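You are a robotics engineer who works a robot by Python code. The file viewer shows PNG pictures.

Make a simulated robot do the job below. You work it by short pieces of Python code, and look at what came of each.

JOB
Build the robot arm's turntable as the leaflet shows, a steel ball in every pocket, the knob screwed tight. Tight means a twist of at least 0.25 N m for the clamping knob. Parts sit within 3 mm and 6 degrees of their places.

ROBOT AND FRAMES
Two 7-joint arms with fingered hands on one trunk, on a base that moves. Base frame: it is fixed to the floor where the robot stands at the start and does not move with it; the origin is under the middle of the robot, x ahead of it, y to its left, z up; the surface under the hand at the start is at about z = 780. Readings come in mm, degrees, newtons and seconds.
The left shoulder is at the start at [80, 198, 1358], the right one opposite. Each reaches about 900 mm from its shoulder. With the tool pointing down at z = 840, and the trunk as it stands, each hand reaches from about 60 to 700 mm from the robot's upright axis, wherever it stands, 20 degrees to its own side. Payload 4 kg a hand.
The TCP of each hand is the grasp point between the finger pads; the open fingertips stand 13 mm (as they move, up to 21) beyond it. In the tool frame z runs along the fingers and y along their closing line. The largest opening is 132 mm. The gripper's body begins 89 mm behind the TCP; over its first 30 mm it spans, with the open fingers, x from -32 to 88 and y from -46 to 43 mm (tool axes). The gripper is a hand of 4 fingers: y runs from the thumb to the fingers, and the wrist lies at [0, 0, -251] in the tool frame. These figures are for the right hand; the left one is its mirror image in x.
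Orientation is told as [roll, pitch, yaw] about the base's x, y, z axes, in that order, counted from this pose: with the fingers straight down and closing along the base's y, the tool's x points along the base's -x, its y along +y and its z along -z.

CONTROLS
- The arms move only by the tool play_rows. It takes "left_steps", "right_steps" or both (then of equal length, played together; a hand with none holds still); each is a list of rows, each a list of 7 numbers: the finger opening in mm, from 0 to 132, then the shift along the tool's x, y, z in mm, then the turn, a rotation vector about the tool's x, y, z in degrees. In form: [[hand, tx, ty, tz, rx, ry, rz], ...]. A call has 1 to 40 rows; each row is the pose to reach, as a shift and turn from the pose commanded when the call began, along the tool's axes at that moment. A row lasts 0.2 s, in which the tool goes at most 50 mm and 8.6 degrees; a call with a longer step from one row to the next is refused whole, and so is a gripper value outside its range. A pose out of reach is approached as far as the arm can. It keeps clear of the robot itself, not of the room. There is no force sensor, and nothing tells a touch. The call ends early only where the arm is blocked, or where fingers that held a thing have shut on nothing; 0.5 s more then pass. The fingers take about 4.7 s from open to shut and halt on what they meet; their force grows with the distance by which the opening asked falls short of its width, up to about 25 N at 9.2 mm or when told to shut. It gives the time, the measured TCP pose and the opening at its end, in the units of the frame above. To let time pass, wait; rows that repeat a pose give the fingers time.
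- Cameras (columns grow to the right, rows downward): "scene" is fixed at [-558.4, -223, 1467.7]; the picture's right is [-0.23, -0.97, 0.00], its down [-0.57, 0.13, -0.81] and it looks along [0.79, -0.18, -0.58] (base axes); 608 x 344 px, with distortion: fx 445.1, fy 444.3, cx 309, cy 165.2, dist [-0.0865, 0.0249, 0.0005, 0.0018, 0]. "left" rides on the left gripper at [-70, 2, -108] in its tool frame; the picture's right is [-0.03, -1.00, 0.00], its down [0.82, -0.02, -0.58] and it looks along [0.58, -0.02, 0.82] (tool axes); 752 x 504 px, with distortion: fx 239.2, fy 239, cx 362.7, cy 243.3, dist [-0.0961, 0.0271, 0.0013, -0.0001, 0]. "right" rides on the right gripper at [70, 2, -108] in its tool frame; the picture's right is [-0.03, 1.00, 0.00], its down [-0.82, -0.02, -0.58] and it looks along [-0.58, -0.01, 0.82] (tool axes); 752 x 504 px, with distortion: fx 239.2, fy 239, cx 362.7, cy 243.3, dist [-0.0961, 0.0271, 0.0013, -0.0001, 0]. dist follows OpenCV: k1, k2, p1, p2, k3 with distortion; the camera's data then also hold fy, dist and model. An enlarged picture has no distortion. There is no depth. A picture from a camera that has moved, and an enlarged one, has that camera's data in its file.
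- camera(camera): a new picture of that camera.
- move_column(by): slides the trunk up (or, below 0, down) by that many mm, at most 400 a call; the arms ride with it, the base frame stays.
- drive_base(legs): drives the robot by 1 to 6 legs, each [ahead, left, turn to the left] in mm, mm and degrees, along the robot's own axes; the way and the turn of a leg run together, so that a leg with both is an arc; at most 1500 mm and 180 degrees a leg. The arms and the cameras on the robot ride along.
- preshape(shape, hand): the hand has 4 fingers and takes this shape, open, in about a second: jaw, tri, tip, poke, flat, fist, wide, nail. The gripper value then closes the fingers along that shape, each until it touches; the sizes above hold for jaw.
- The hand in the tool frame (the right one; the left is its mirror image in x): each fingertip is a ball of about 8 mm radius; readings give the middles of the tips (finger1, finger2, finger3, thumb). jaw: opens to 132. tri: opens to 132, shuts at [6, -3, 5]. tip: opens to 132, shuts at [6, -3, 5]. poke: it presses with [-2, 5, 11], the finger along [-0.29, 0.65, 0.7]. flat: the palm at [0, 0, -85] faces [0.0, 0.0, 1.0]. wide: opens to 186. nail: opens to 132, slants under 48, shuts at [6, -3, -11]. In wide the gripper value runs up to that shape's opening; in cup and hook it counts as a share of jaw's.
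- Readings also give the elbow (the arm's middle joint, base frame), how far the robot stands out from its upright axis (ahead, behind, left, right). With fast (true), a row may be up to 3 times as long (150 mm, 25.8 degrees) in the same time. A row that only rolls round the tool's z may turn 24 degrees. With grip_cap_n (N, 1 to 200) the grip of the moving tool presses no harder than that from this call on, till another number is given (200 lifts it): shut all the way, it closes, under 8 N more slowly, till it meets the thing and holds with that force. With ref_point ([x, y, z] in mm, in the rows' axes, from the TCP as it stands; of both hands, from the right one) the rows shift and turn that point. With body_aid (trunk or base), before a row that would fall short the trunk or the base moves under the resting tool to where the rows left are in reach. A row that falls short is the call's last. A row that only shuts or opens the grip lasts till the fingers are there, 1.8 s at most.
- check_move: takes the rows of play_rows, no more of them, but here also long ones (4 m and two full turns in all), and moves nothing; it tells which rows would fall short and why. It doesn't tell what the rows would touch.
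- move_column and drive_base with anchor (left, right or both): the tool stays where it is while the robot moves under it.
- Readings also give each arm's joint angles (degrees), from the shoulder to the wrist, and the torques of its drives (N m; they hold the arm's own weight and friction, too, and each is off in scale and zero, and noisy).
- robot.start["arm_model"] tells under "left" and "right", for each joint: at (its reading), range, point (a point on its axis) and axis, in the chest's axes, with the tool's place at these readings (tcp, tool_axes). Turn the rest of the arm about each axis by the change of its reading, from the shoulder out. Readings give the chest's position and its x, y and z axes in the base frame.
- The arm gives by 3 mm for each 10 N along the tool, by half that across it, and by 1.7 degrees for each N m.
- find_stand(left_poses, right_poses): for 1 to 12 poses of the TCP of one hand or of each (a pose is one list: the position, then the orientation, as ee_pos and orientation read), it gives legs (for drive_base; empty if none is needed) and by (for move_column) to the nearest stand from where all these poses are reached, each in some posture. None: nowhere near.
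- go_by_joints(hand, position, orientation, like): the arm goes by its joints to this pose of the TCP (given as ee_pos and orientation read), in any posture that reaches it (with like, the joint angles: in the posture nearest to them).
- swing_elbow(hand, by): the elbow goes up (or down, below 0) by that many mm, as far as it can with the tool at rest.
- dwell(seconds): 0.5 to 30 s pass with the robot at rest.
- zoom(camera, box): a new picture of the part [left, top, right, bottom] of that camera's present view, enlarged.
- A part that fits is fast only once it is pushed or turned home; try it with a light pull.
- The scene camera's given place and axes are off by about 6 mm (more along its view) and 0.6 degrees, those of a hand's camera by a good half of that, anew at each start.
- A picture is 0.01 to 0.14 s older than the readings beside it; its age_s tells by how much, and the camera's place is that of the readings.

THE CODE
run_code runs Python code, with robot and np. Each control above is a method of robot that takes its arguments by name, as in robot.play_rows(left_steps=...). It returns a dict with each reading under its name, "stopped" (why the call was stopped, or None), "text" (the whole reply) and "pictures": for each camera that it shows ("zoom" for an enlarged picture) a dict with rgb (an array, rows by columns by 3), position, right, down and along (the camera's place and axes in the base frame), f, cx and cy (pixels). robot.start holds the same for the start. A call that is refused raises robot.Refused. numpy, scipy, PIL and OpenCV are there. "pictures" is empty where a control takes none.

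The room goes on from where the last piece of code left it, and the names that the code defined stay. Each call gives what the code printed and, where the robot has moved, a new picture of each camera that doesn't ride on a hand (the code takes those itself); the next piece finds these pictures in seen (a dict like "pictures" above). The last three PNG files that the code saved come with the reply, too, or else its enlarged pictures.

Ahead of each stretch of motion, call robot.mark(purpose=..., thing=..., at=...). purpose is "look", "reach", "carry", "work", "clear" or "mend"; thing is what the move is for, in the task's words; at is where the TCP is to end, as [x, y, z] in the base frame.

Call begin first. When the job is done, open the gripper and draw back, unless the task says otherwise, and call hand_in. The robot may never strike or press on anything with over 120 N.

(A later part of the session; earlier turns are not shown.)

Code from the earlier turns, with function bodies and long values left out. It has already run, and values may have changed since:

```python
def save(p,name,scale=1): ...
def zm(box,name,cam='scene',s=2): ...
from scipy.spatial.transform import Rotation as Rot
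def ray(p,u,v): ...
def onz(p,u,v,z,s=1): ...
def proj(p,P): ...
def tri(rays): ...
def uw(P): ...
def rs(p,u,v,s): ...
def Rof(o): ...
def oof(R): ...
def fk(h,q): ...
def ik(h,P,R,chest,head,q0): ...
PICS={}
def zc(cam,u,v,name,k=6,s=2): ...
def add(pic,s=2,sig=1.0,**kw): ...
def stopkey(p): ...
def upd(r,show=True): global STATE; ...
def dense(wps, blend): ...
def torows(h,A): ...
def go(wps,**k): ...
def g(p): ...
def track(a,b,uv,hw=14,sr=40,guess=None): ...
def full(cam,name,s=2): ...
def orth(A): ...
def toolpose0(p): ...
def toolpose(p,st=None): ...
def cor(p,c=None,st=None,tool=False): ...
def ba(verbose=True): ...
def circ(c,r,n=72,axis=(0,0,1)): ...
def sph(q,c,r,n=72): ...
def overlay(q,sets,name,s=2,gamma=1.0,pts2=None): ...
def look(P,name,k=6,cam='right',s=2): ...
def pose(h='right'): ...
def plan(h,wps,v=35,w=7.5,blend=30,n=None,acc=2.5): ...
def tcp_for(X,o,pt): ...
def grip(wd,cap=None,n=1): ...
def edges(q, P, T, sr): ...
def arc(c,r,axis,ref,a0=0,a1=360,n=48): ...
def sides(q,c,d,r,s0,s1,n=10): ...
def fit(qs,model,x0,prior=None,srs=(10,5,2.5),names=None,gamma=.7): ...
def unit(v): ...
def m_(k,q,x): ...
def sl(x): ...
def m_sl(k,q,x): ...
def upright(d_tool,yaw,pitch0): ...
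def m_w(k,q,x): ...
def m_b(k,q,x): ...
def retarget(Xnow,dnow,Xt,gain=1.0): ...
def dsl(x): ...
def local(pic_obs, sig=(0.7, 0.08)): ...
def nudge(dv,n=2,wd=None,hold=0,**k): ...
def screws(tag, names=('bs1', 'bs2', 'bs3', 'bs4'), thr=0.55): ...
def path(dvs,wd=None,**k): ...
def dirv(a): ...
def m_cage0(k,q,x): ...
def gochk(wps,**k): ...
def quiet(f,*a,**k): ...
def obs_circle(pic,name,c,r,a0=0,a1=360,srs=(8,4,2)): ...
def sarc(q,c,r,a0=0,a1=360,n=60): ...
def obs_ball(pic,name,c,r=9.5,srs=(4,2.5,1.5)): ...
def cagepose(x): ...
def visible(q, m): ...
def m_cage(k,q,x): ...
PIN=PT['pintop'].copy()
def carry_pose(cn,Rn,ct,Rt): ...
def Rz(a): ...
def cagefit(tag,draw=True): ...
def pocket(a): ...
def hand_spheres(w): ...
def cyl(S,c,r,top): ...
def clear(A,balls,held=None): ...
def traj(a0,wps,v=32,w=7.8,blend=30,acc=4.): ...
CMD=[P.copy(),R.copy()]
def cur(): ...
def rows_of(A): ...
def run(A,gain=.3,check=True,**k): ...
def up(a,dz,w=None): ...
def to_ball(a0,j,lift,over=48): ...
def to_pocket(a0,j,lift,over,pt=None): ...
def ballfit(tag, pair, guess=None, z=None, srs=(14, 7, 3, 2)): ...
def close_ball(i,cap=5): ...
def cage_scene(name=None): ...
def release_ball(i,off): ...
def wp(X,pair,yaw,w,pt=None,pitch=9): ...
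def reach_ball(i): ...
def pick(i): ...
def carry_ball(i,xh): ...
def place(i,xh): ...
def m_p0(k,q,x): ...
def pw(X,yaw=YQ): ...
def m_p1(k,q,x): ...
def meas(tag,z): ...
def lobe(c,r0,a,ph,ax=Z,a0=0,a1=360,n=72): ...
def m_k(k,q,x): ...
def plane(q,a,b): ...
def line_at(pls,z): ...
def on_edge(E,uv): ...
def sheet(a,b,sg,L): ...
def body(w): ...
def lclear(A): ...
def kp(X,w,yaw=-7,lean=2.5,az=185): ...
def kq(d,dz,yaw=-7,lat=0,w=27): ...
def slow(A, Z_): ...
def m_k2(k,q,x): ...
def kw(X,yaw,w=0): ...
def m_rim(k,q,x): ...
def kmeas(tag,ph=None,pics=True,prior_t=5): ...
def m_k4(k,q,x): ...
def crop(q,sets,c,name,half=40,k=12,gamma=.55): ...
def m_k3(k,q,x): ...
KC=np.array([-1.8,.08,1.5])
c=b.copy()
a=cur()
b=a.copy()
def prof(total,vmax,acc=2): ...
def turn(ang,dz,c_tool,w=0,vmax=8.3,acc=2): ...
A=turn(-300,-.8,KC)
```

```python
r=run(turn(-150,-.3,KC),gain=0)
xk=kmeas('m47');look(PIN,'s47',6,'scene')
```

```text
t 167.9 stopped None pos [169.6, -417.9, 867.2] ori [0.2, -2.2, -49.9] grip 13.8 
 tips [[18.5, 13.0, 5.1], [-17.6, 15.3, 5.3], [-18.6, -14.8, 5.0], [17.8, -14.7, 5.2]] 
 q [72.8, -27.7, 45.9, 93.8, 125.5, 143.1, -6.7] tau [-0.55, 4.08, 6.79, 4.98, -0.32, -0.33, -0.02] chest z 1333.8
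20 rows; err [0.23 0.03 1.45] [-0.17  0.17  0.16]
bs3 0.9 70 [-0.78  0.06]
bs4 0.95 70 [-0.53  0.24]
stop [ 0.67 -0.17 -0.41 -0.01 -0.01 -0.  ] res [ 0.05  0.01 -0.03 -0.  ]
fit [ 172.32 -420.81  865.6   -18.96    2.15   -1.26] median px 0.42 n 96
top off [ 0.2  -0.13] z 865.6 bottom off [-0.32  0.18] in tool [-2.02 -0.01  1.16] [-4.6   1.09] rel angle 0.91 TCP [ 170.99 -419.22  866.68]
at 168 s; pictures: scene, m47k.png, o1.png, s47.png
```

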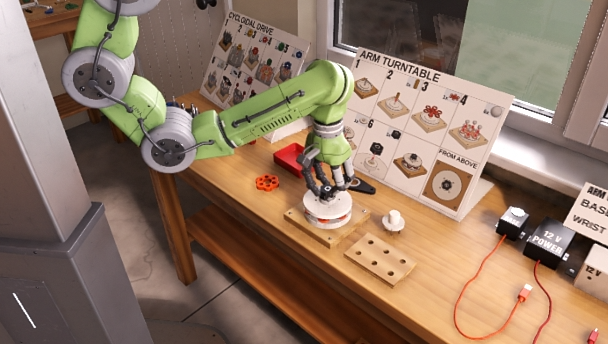

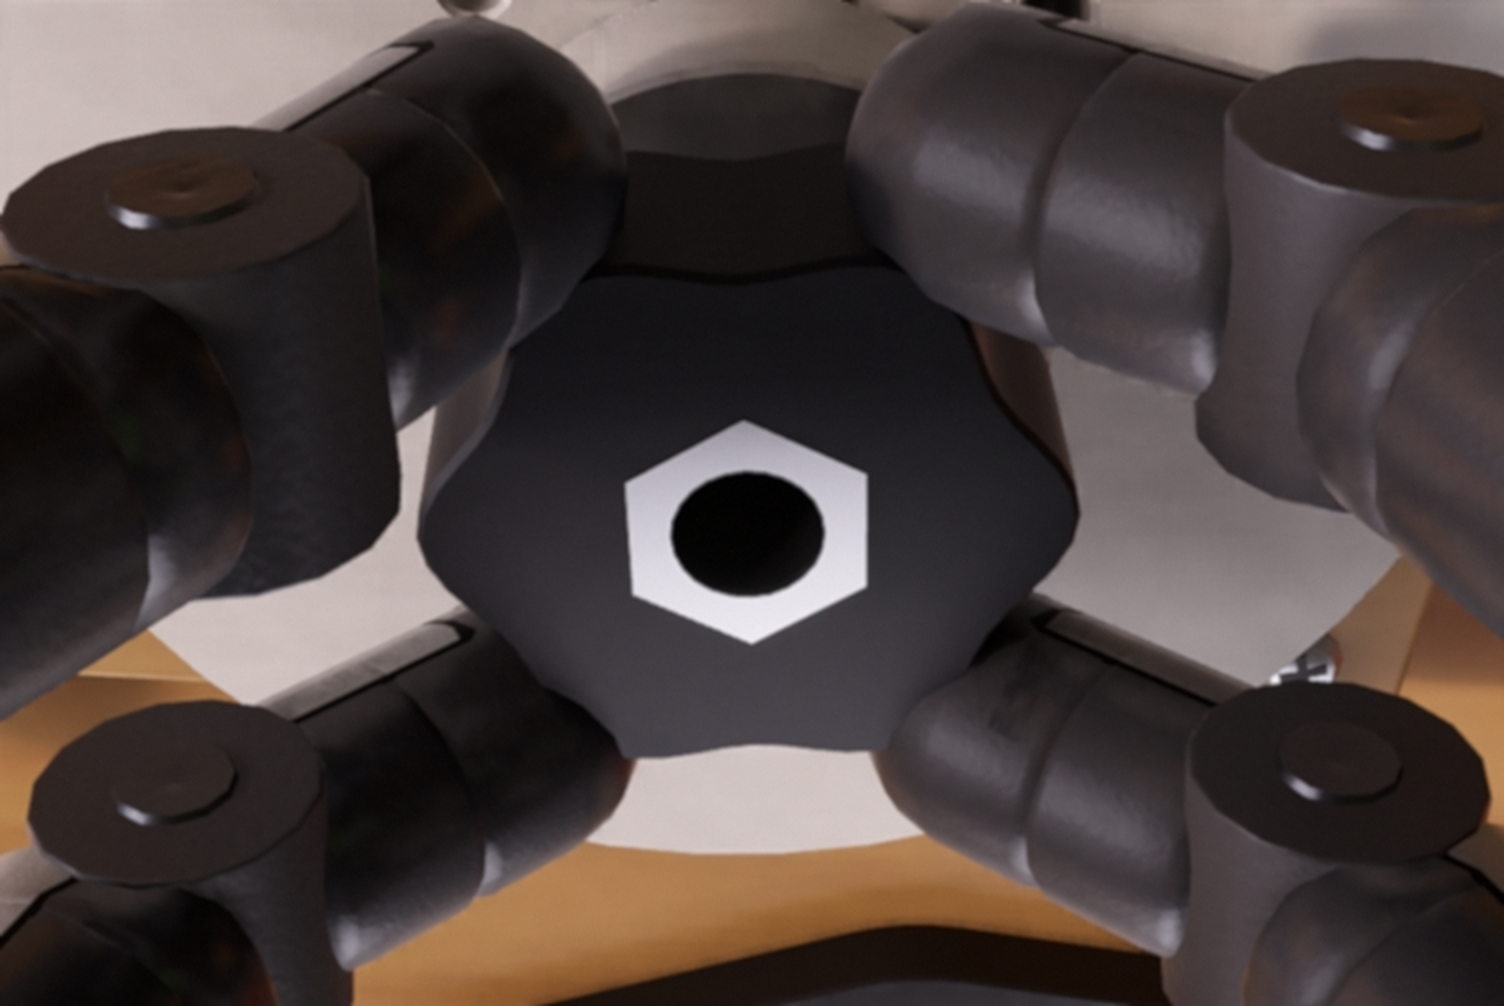

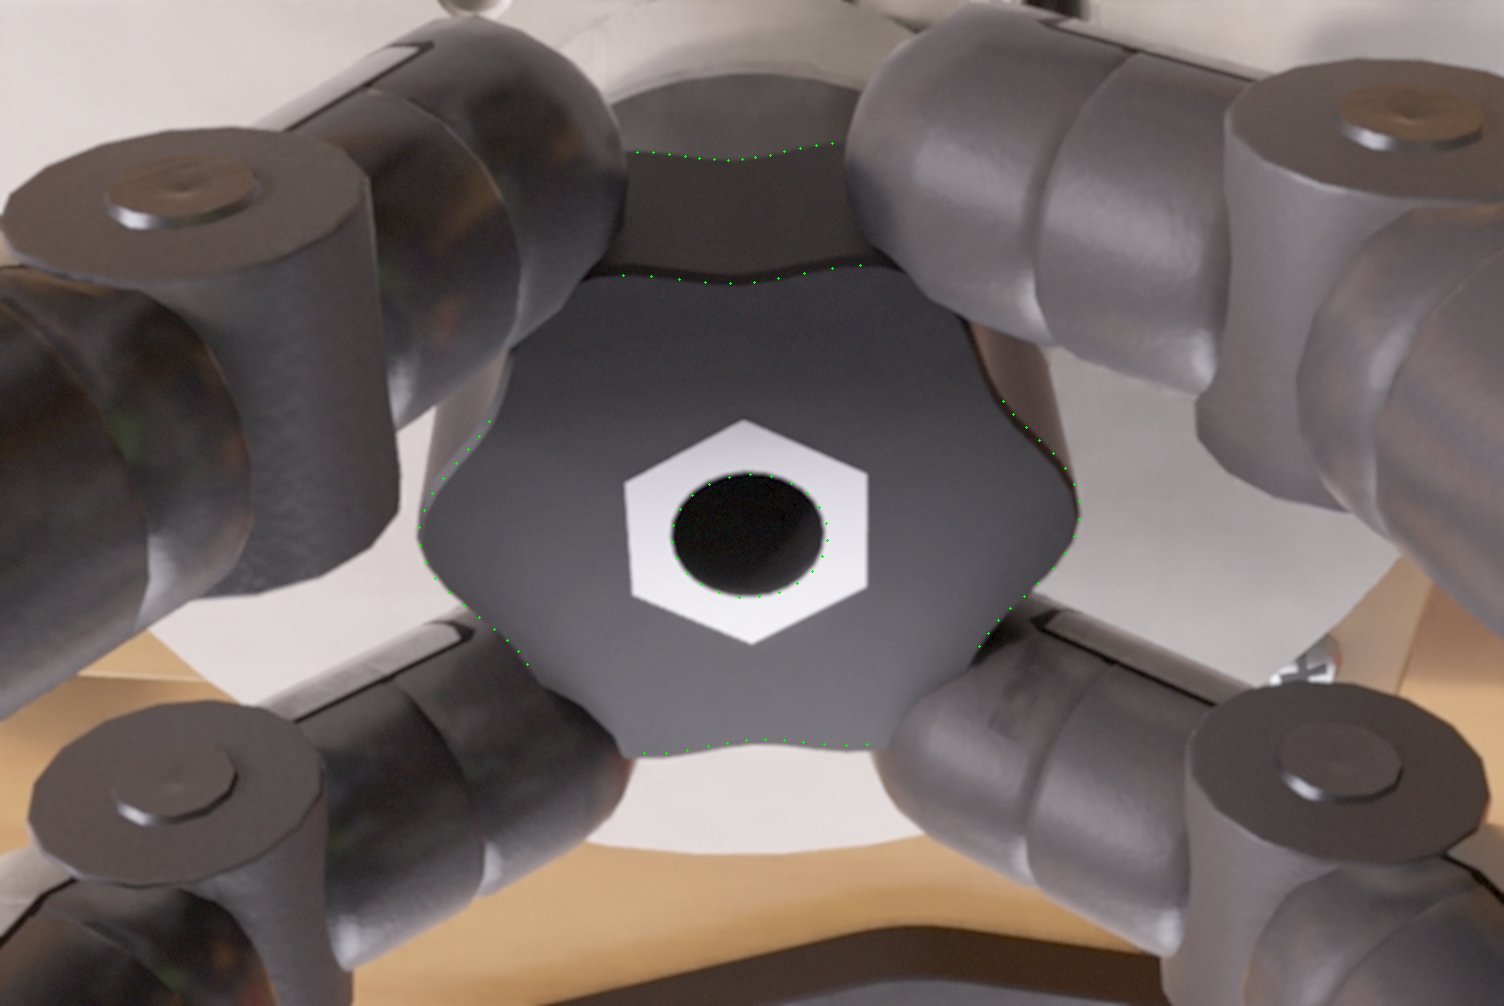

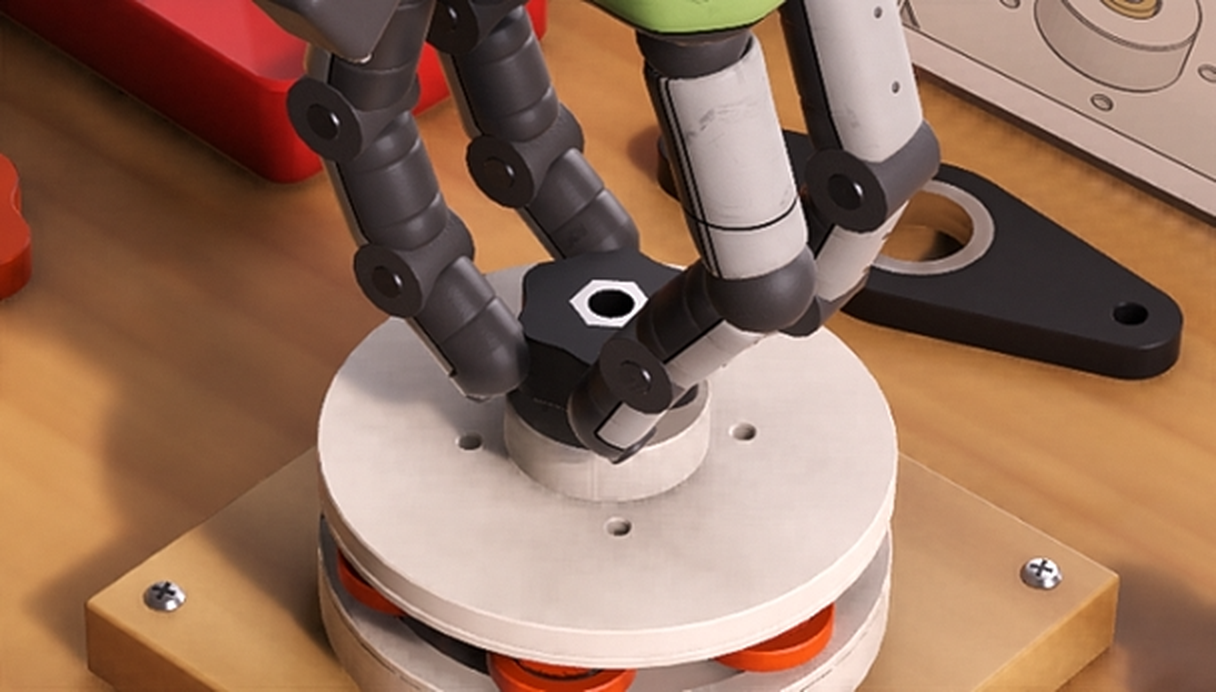

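```python
r=run(turn(-150,0.,np.array([-1.8,0,1.2])),gain=0)
print([l for l in r['text'].split('\n') if 'allow' in l])
xk=kmeas('m48',prior_t=.05);look(PIN,'s48',6,'scene')
```

```text
t 172.4 stopped None pos [171.8, -421.5, 866.2] ori [0.6, -2.4, 159.7] grip 13.8 
 tips [[18.5, 13.0, 5.1], [-17.6, 15.3, 5.3], [-18.6, -14.8, 5.0], [17.8, -14.7, 5.2]] 
 q [69.0, -11.9, 21.0, 108.1, 104.7, 162.1, 129.2] tau [-0.56, 5.99, 5.81, 4.75, 0.14, 0.08, -0.02] chest z 1333.9
20 rows; err [-0.49 -0.88  0.87] [-0.07  0.25 -0.2 ]
["right joints allow a turn about the tool's z of: [40.0, -330.0]"]
bs1 0.96 70 [-1.32 -0.56]
bs2 0.82 70 [-1.76 -0.63]
bs4 0.97 70 [-1.07 -0.39]
stop [ 1.23  0.3  -0.34  0.12 -0.04  0.12] res [ 0.13 -0.38 -0.44 -0.16  0.24  0.59]
fit [ 171.88 -420.75  865.08  191.18   -0.06   -0.01] median px 0.22 n 96
top off [-0.24 -0.07] z 865.08 bottom off [-0.22 -0.07] in tool [-2.04 -0.25  1.17] [-2.49  0.55] rel angle 1.3 TCP [ 173.76 -421.7   866.16]
at 172 s; pictures: scene, m48k.png, o1.png, s48.png
```

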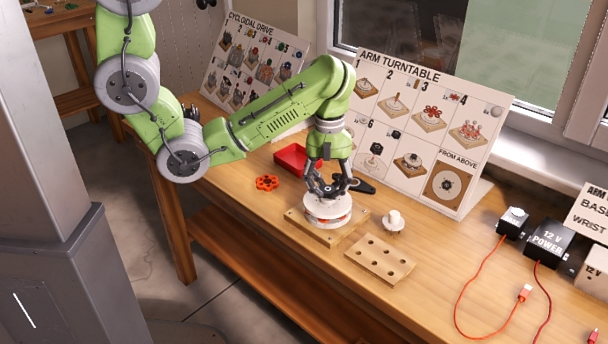

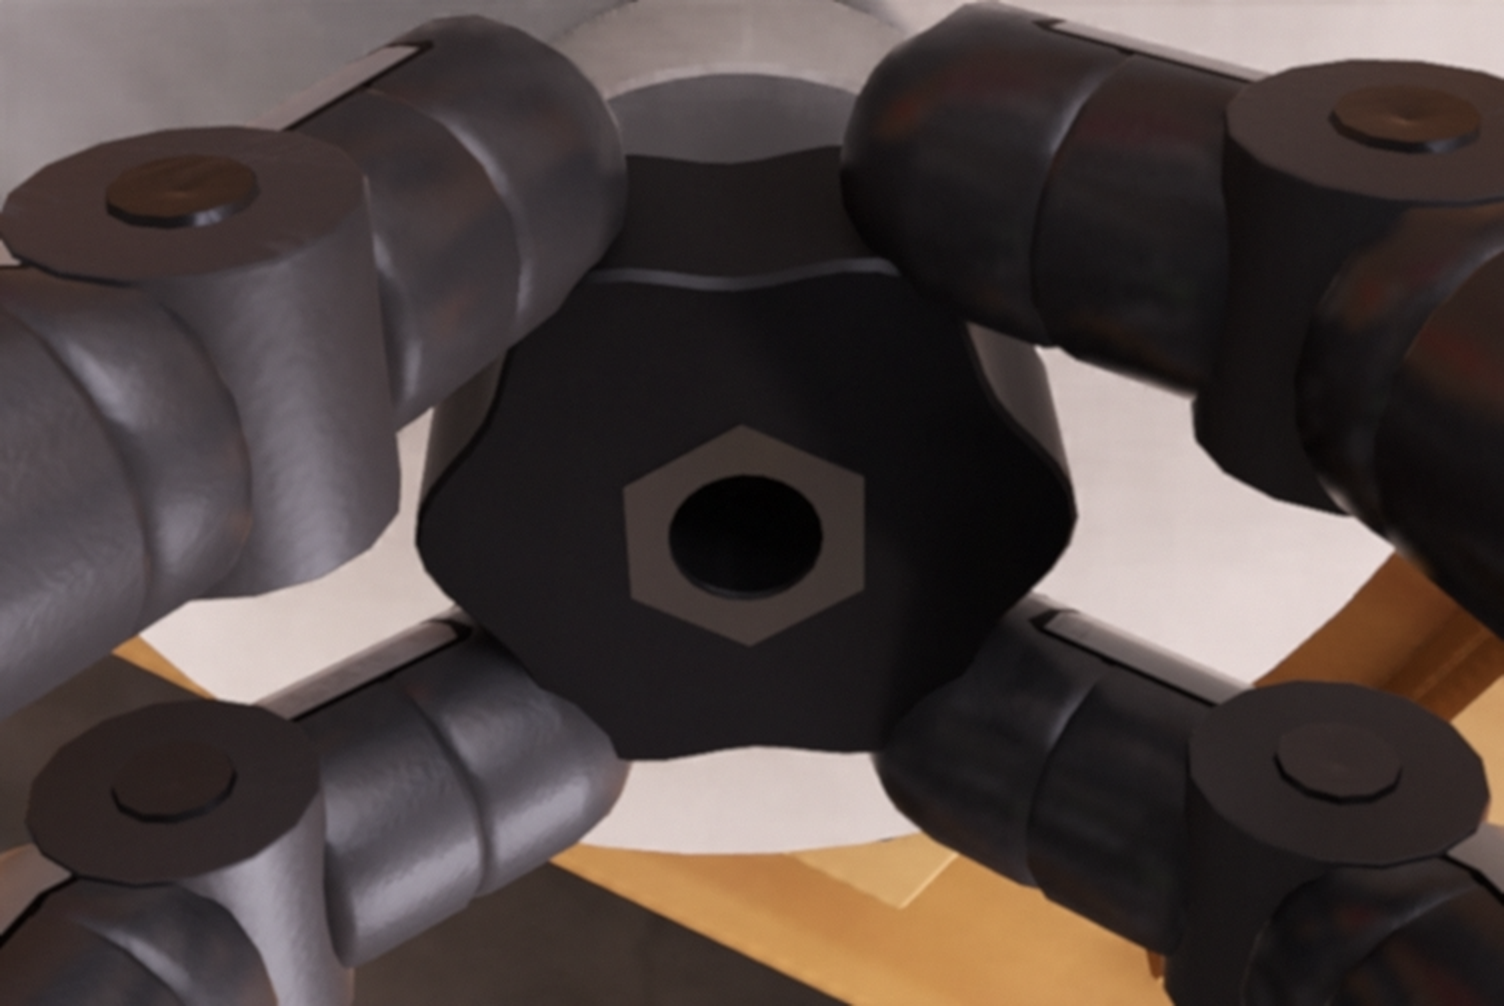

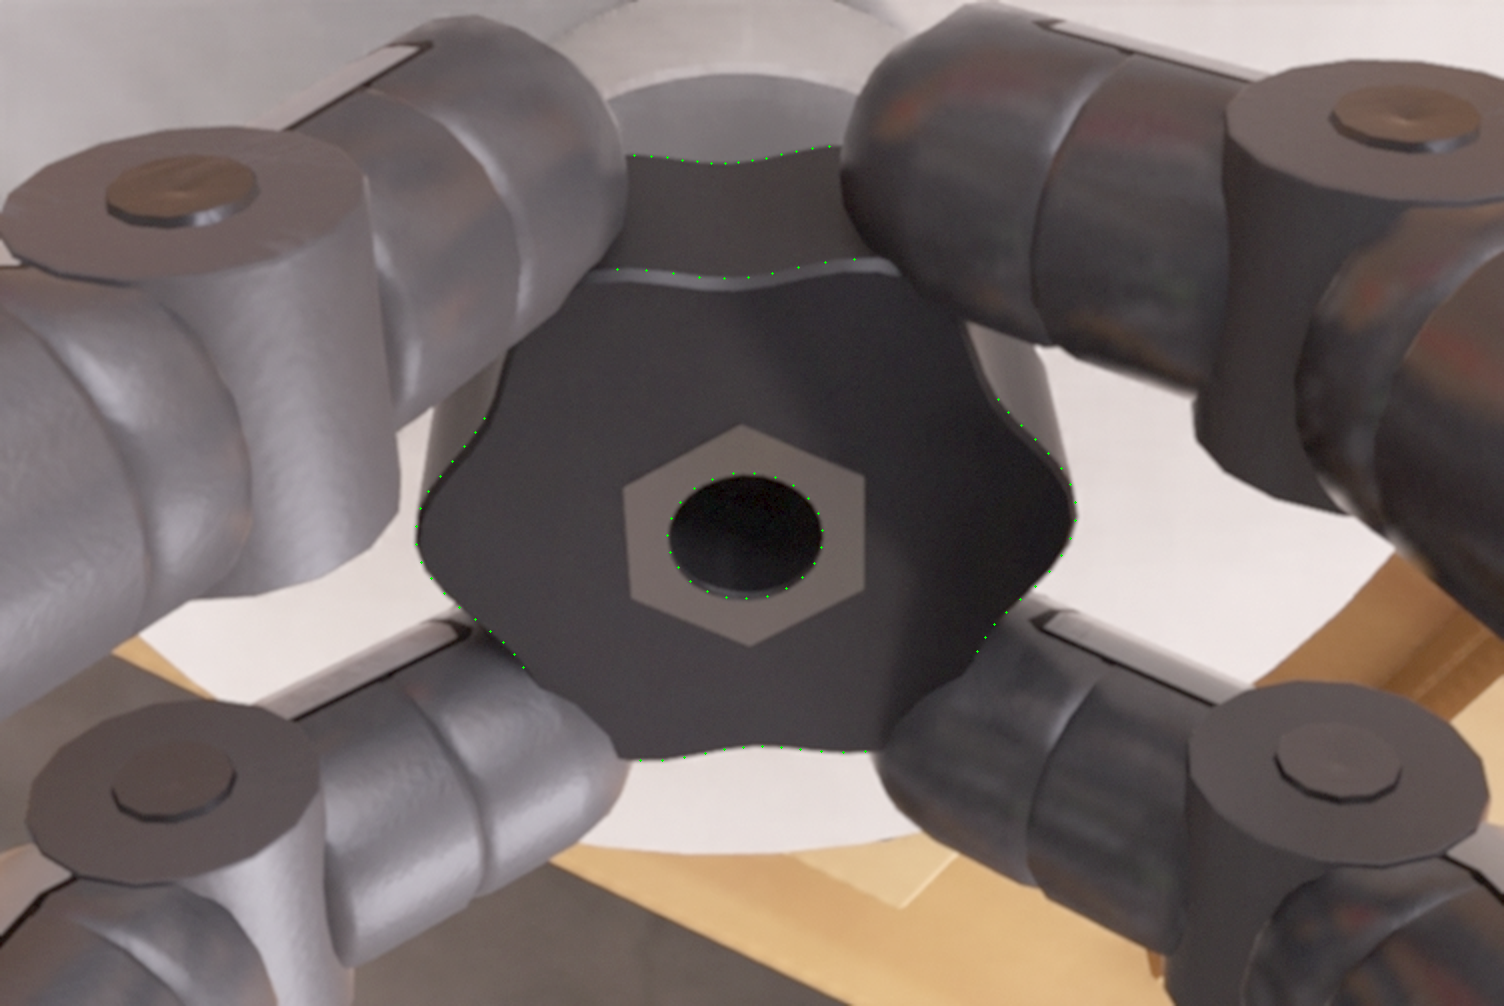

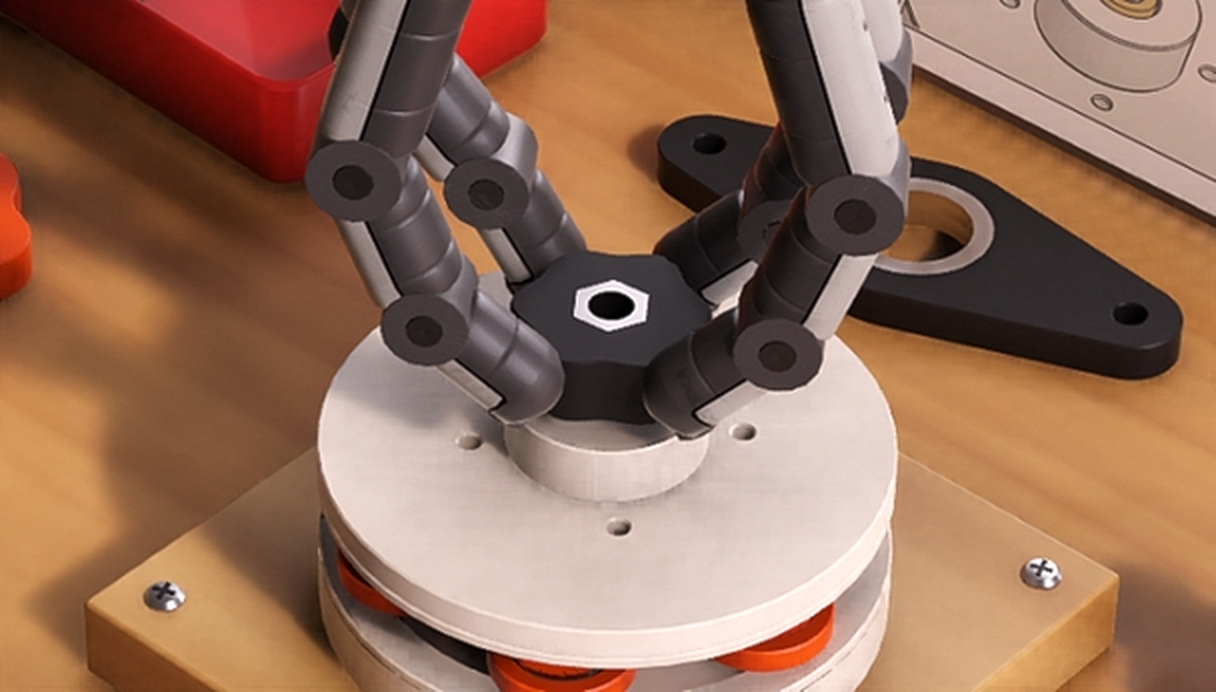

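```python
def rows_of(A):
    P,R=CMD;rows=[];last=np.zeros(3)
    for a in A:
        v=np.degrees(Rot.from_matrix(R.T@Rof(a[3:6])).as_rotvec());n=np.linalg.norm(v)
        if n>1e-6:
            v2=v*(1-360/n)
            if np.linalg.norm(v2-last)<np.linalg.norm(v-last): v=v2
        last=v;rows.append([float(a[6])]+(R.T@(np.array(a[:3])-P)).tolist()+v.tolist())
    return rows
c=CMD[0]+CMD[1]@np.array([-1.9,0,1.2]);a=cur();a[6]=36;print(a,c-PIN)
zt=865.08+.6
e=np.r_[c[:2],zt,0,0,a[5]+14,36]
A=[a+(e-a)*.45,e]+[e+[0,0,0,0,0,s*(101.2+360-e[5]),0] for s in prof(287,23.5,1.6)]
A=np.array(A);print(np.round(rows_of(A),1));print(robot.check_move(right_steps=rows_of(A))['text'])
robot.mark(purpose='work',thing='knob',at=[float(v) for v in A[-1,:3]])
grip(36)
r=run(A,gain=0)
KC=np.array([0,0,.6]);KA=np.array([0,0,-1.])
xk=kmeas('m49',prior_t=.05)
```

```text
[ 173.02 -421.12  865.64    0.5    -2.22  159.97   36.  ] [-0.93  0.22  7.57]
[[  36.    -0.9    0.     0.     0.     1.    -6.3]
 [  36.    -1.9    0.     0.     0.2    2.3  -14. ]
 [  36.    -1.9    0.     0.    -0.1    2.3  -28.6]
 [  36.    -1.9    0.     0.    -0.5    2.3  -52.1]
 [  36.    -1.9    0.     0.    -1.     2.2  -75.5]
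 [  36.    -1.9    0.     0.    -1.6    2.1  -99. ]
 [  36.    -1.9    0.     0.    -2.1    1.8 -122.4]
 [  36.    -1.9    0.     0.    -2.6    1.5 -145.9]
 [  36.    -1.9    0.     0.    -3.2    1.  -169.3]
 [  36.    -1.9    0.     0.    -3.8    0.4 -192.7]
 [  36.    -1.9    0.     0.    -4.5   -0.4 -216.2]
 [  36.    -1.9    0.     0.    -5.2   -1.6 -239.6]
 [  36.    -1.9    0.     0.    -6.1   -3.4 -263. ]
 [  36.    -1.9    0.     0.    -7.2   -6.2 -286.4]
 [  36.    -1.9    0.     0.    -8.2   -9.1 -300.9]]
every row is in reach
right fingertips at the last pose, as now bent (base frame): [[162.0, -440.0, 860.0], [153.0, -405.0, 860.0], [182.0, -400.0, 860.0], [188.0, -435.0, 860.0]]
t 173.7 stopped None pos [172.6, -421.4, 865.4] ori [0.5, -2.4, 159.8] grip 35.9 
 tips [[18.1, 25.3, 5.0], [-18.4, 25.8, 4.7], [-18.3, -25.8, 4.4], [18.8, -26.4, 5.0]] 
 q [69.0, -11.8, 20.5, 108.4, 105.2, 161.7, 129.6] tau [-0.3, 6.8, 7.31, 5.95, -0.22, -0.14, -0.03] chest z 1333.8
t 177.2 stopped None pos [170.7, -419.6, 866.6] ori [0.0, 0.3, 101.2] grip 36.4 
 tips [[18.2, 25.5, 4.1], [-18.4, 25.8, 4.7], [-18.3, -25.8, 4.4], [18.8, -26.4, 5.0]] 
 q [71.4, -41.2, 71.7, 73.0, 133.3, 129.8, -147.7] tau [-0.83, 5.56, 9.66, 5.88, -0.31, -0.15, -0.09] chest z 1333.8
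15 rows; err [-0.2  -0.05  0.95] [-0.24 -0.07  0.07]
bs1 0.98 70 [-1.19 -0.22]
bs2 0.91 70 [-1.65 -0.43]
stop [ 1.44  0.36 -0.72  0.01 -0.02  0.04] res [ 0.05 -0.   -0.13 -0.02]
fit [ 172.17 -420.49  864.92  130.95   -0.09    0.22] median px 0.24 n 96
top off [0.05 0.18] z 864.92 bottom off [0.07 0.13] in tool [0.28 0.32 0.98] [0.01 0.  ] rel angle -0.36 TCP [ 172.42 -420.15  865.9 ]
at 177 s; pictures: scene, m49k.png, o1.png
```

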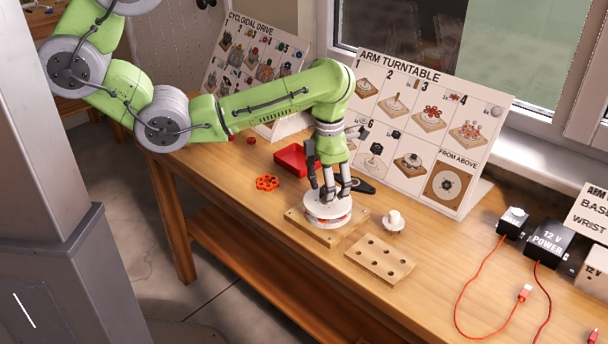

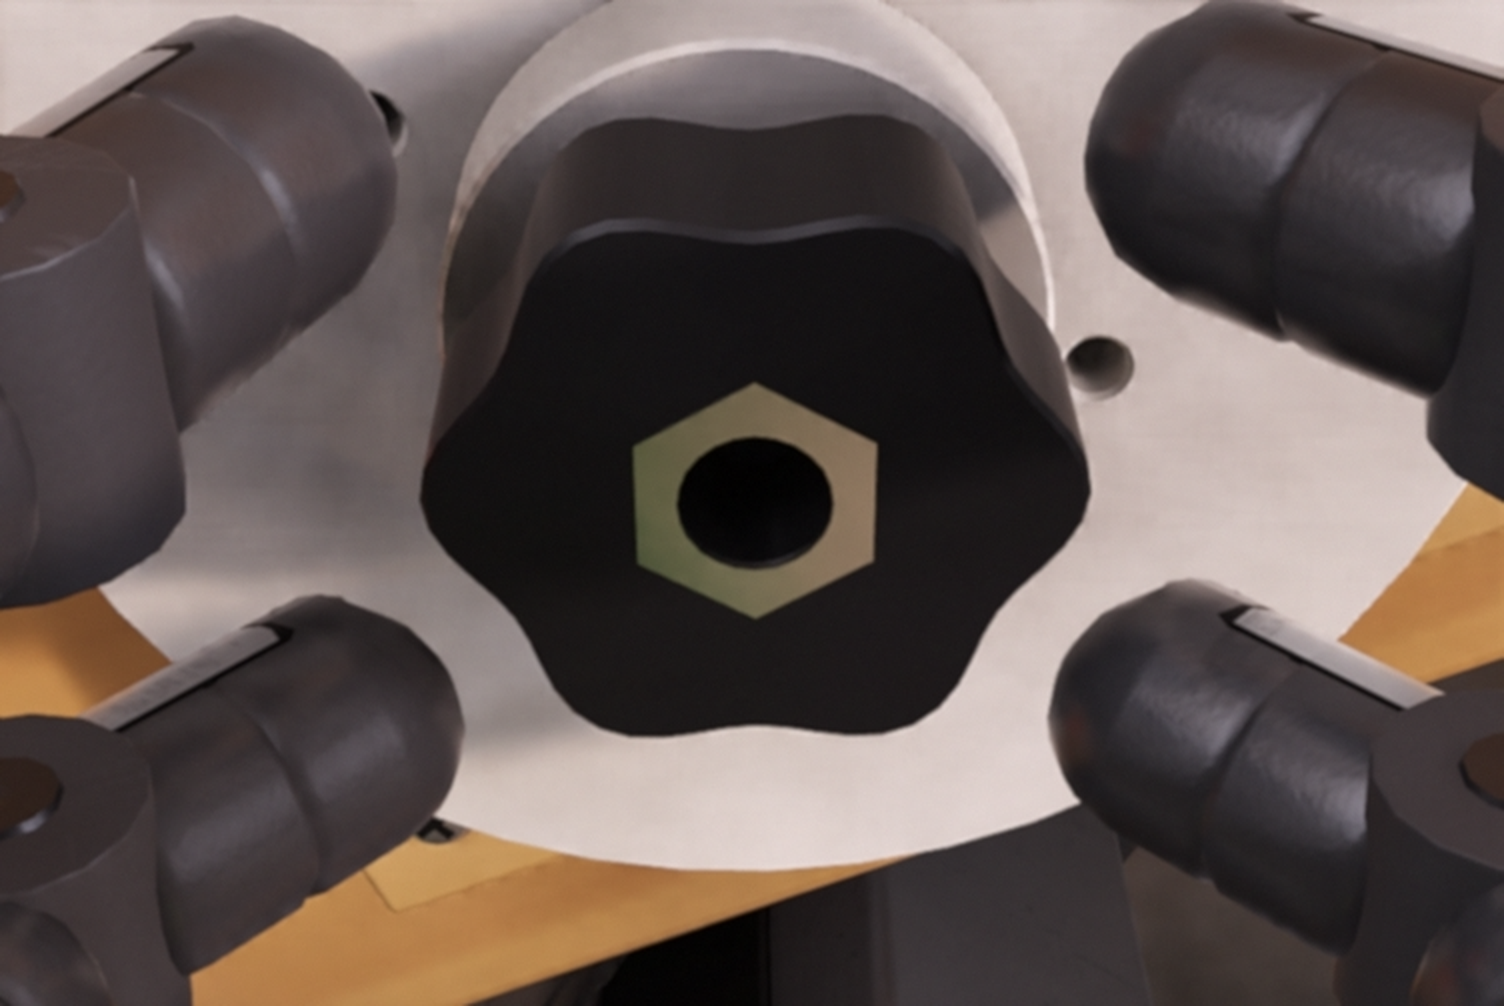

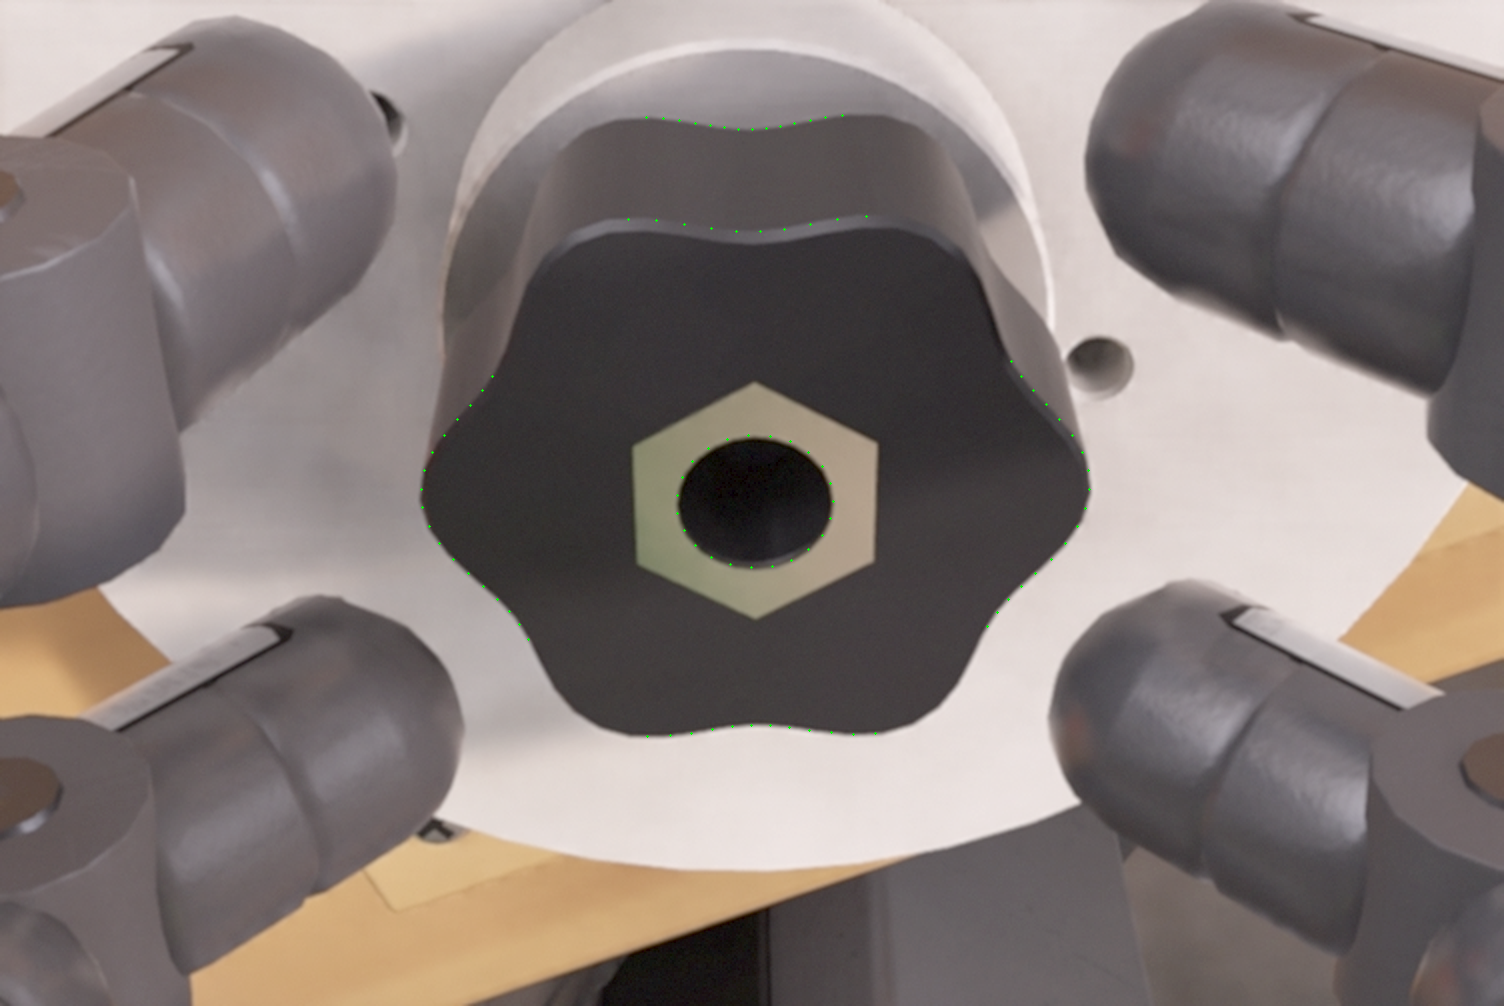

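```python
def stroke(ang=300,vmax=20):
    try: return run(turn(-ang,-1.25*ang/360,np.zeros(3),0,vmax,2),gain=0)
    except robot.Refused as e:
        print('refused',e);return run(turn(-ang,0,np.zeros(3),0,vmax,2),gain=0)
grip(0,8)
stroke()
xk=kmeas('m50',prior_t=.05)
```

```text
t 178.6 stopped None pos [172.0, -420.3, 865.9] ori [0.1, 0.2, 101.1] grip 13.9 
 tips [[17.4, 15.7, 4.9], [-17.6, 13.5, 4.5], [-18.1, -13.5, 5.1], [17.8, -14.9, 5.5]] 
 q [71.3, -41.1, 71.6, 72.9, 133.2, 129.8, -147.6] tau [-0.34, 4.76, 9.78, 6.16, -0.17, -0.27, -0.05] chest z 1333.8
t 182.2 stopped None pos [170.4, -420.3, 863.2] ori [-0.1, -0.2, 160.7] grip 14.5 
 tips [[17.8, 13.9, 4.7], [-17.6, 13.5, 4.5], [-18.1, -13.5, 5.1], [17.8, -14.9, 5.5]] 
 q [71.2, -10.1, 16.7, 111.0, 106.5, 163.0, 126.4] tau [-1.38, 7.48, 8.26, 6.16, 0.19, 0.36, 0.05] chest z 1333.8
16 rows; err [-0.25 -0.66 -0.7 ] [ 0.15  0.09 -0.43]
bs1 0.96 70 [-0.96 -0.55]
bs2 0.82 70 [-0.88 -0.49]
bs4 0.97 70 [-0.7  -0.74]
stop [ 0.86  0.45  0.25  0.06 -0.03  0.03] res [ 0.08 -0.34 -0.31  0.05  0.18  0.36]
fit [ 171.77 -420.66  863.94  191.73    0.05   -0.21] median px 0.22 n 96
top off [-0.35  0.02] z 863.94 bottom off [-0.36  0.07] in tool [-0.03 -0.    0.25] [-0.01 -0.  ] rel angle 0.92 TCP [ 171.8  -420.67  864.19]
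at 182 s; pictures: scene, m50k.png, o1.png
```

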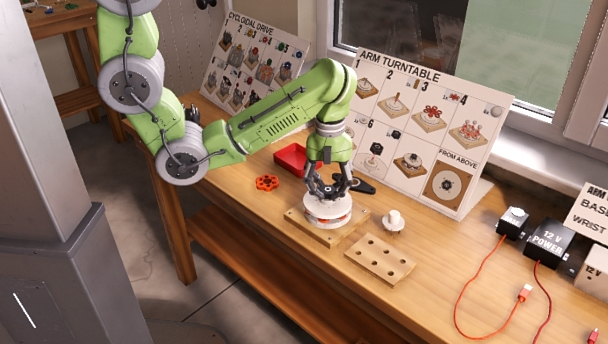

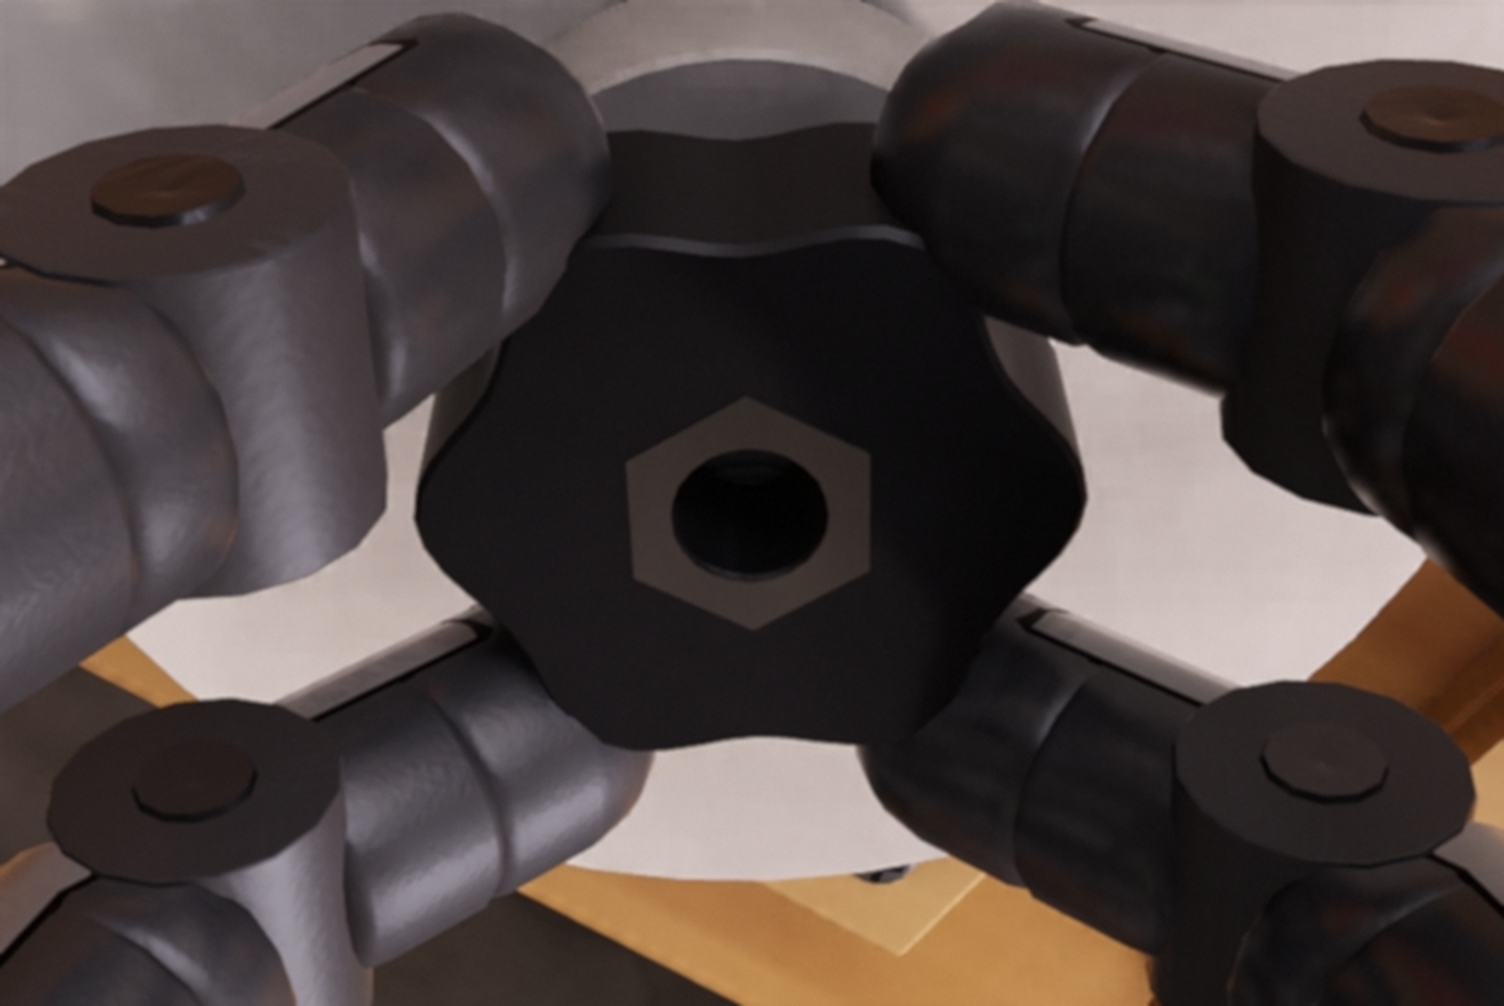

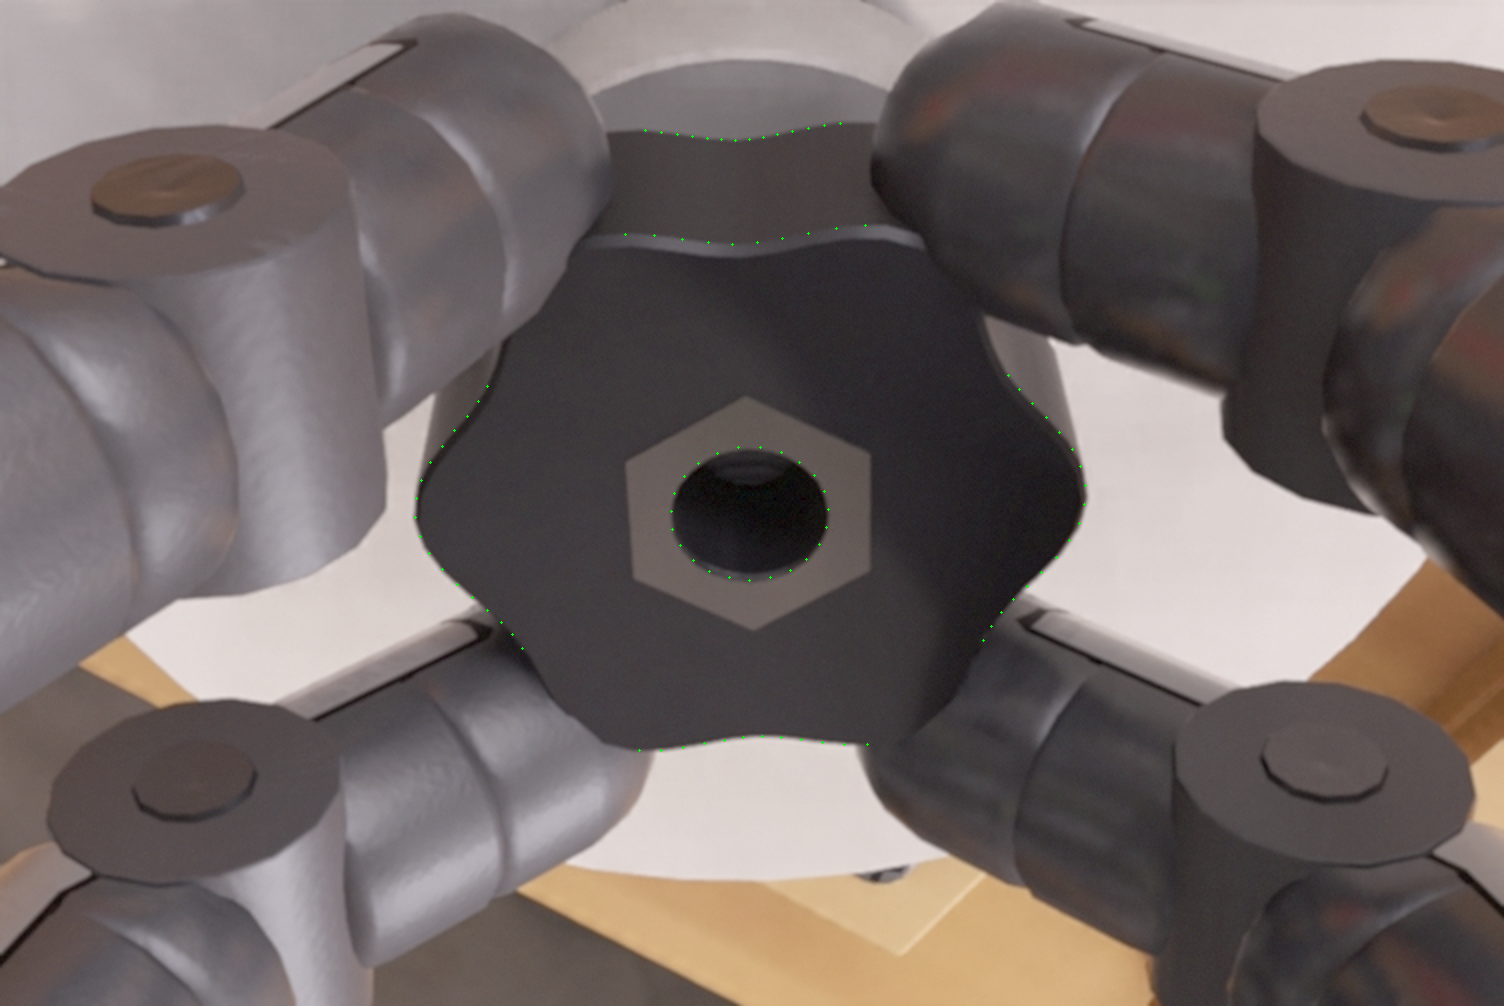

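```python
def rewind(ang=300,dz=0):
    grip(34)
    return run(turn(ang,dz,np.zeros(3),34,23.5,1.6),gain=0)
def ok(tag):
    x=kmeas(tag,prior_t=.05,pics=False);P,R=toolpose(PICS[tag+'k']);d=R.T@(x[:3]-P)
    assert np.linalg.norm(d[:2])<1.3 and -.8<d[2]<2 and abs((x[3]-oof(R)[2])%60-30)<4
    return x
rewind(300.5);ok('m51')
grip(0,8);stroke()
xk=kmeas('m52',prior_t=.05);look(PIN,'s52',6,'scene')
```

```text
t 183.6 stopped None pos [171.4, -420.2, 864.2] ori [-0.1, -0.1, 161.2] grip 33.6 
 tips [[18.1, 24.8, 5.5], [-17.7, 25.4, 4.4], [-17.7, -24.9, 5.0], [18.2, -24.6, 5.7]] 
 q [71.1, -10.1, 17.0, 110.9, 106.6, 163.0, 126.1] tau [-0.5, 6.68, 7.02, 5.68, -0.2, -0.16, -0.04] chest z 1333.9
t 186.9 stopped None pos [171.6, -420.2, 863.8] ori [0.3, 0.0, 101.9] grip 33.5 
 tips [[18.1, 24.8, 5.5], [-17.7, 25.4, 4.4], [-17.7, -24.9, 5.0], [18.2, -24.6, 5.7]] 
 q [71.0, -39.8, 69.7, 74.1, 132.3, 130.7, -148.7] tau [-0.71, 4.68, 9.65, 6.51, -0.24, -0.25, -0.01] chest z 1333.8
14 rows; err [ 0.47 -0.28 -0.09] [-0.1   0.28  0.28]
bs1 0.98 70 [-0.96  0.67]
bs2 0.91 70 [-0.98  0.53]
stop [ 1.   -0.55 -0.16 -0.01 -0.01 -0.04] res [-0.06 -0.11 -0.    0.06]
fit [ 172.12 -420.5   863.83  132.05    0.26    0.1 ] median px 0.2 n 96
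top off [-0.    0.18] z 863.83 bottom off [-0.07  0.16] in tool [-0.89  0.37  0.57] [0. 0.] rel angle 0.1 TCP [ 172.66 -421.29  864.39]
t 188.3 stopped None pos [171.8, -421.1, 863.1] ori [0.4, 0.0, 101.7] grip 12.7 
 tips [[17.7, 14.5, 5.0], [-17.5, 15.6, 5.5], [-17.9, -13.7, 4.8], [18.1, -14.2, 4.7]] 
 q [71.0, -39.8, 69.5, 74.1, 132.3, 130.7, -148.4] tau [-0.25, 4.64, 9.61, 6.43, -0.11, -0.2, 0.0] chest z 1333.8
t 192.0 stopped None pos [171.7, -419.8, 863.5] ori [0.0, -0.1, 161.7] grip 13.9 
 tips [[17.6, 13.8, 4.2], [-18.0, 13.8, 5.9], [-17.9, -13.7, 4.8], [18.1, -14.2, 4.7]] 
 q [71.2, -11.4, 18.6, 109.5, 110.6, 158.7, 129.5] tau [0.33, 7.27, 8.04, 6.16, -0.38, -0.18, -0.05] chest z 1337.4
16 rows; err [ 0.91 -0.18 -0.67] [-0.04  0.09 -0.01]
bs1 0.97 70 [-0.51  0.38]
bs2 0.82 70 [-0.59  0.32]
bs4 0.97 70 [-0.37  0.35]
stop [ 0.45 -0.45 -0.04  0.05 -0.03  0.03] res [ 0.13 -0.33 -0.32  0.02  0.19  0.37]
fit [ 171.78 -420.79  862.92  192.46    0.06   -0.02] median px 0.24 n 96
top off [-0.33 -0.11] z 862.92 bottom off [-0.35 -0.11] in tool [-0.82 -0.05 -0.03] [-0.  0.] rel angle 0.74 TCP [ 172.55 -421.09  862.89]
at 192 s; pictures: scene, m52k.png, o1.png, s52.png
```

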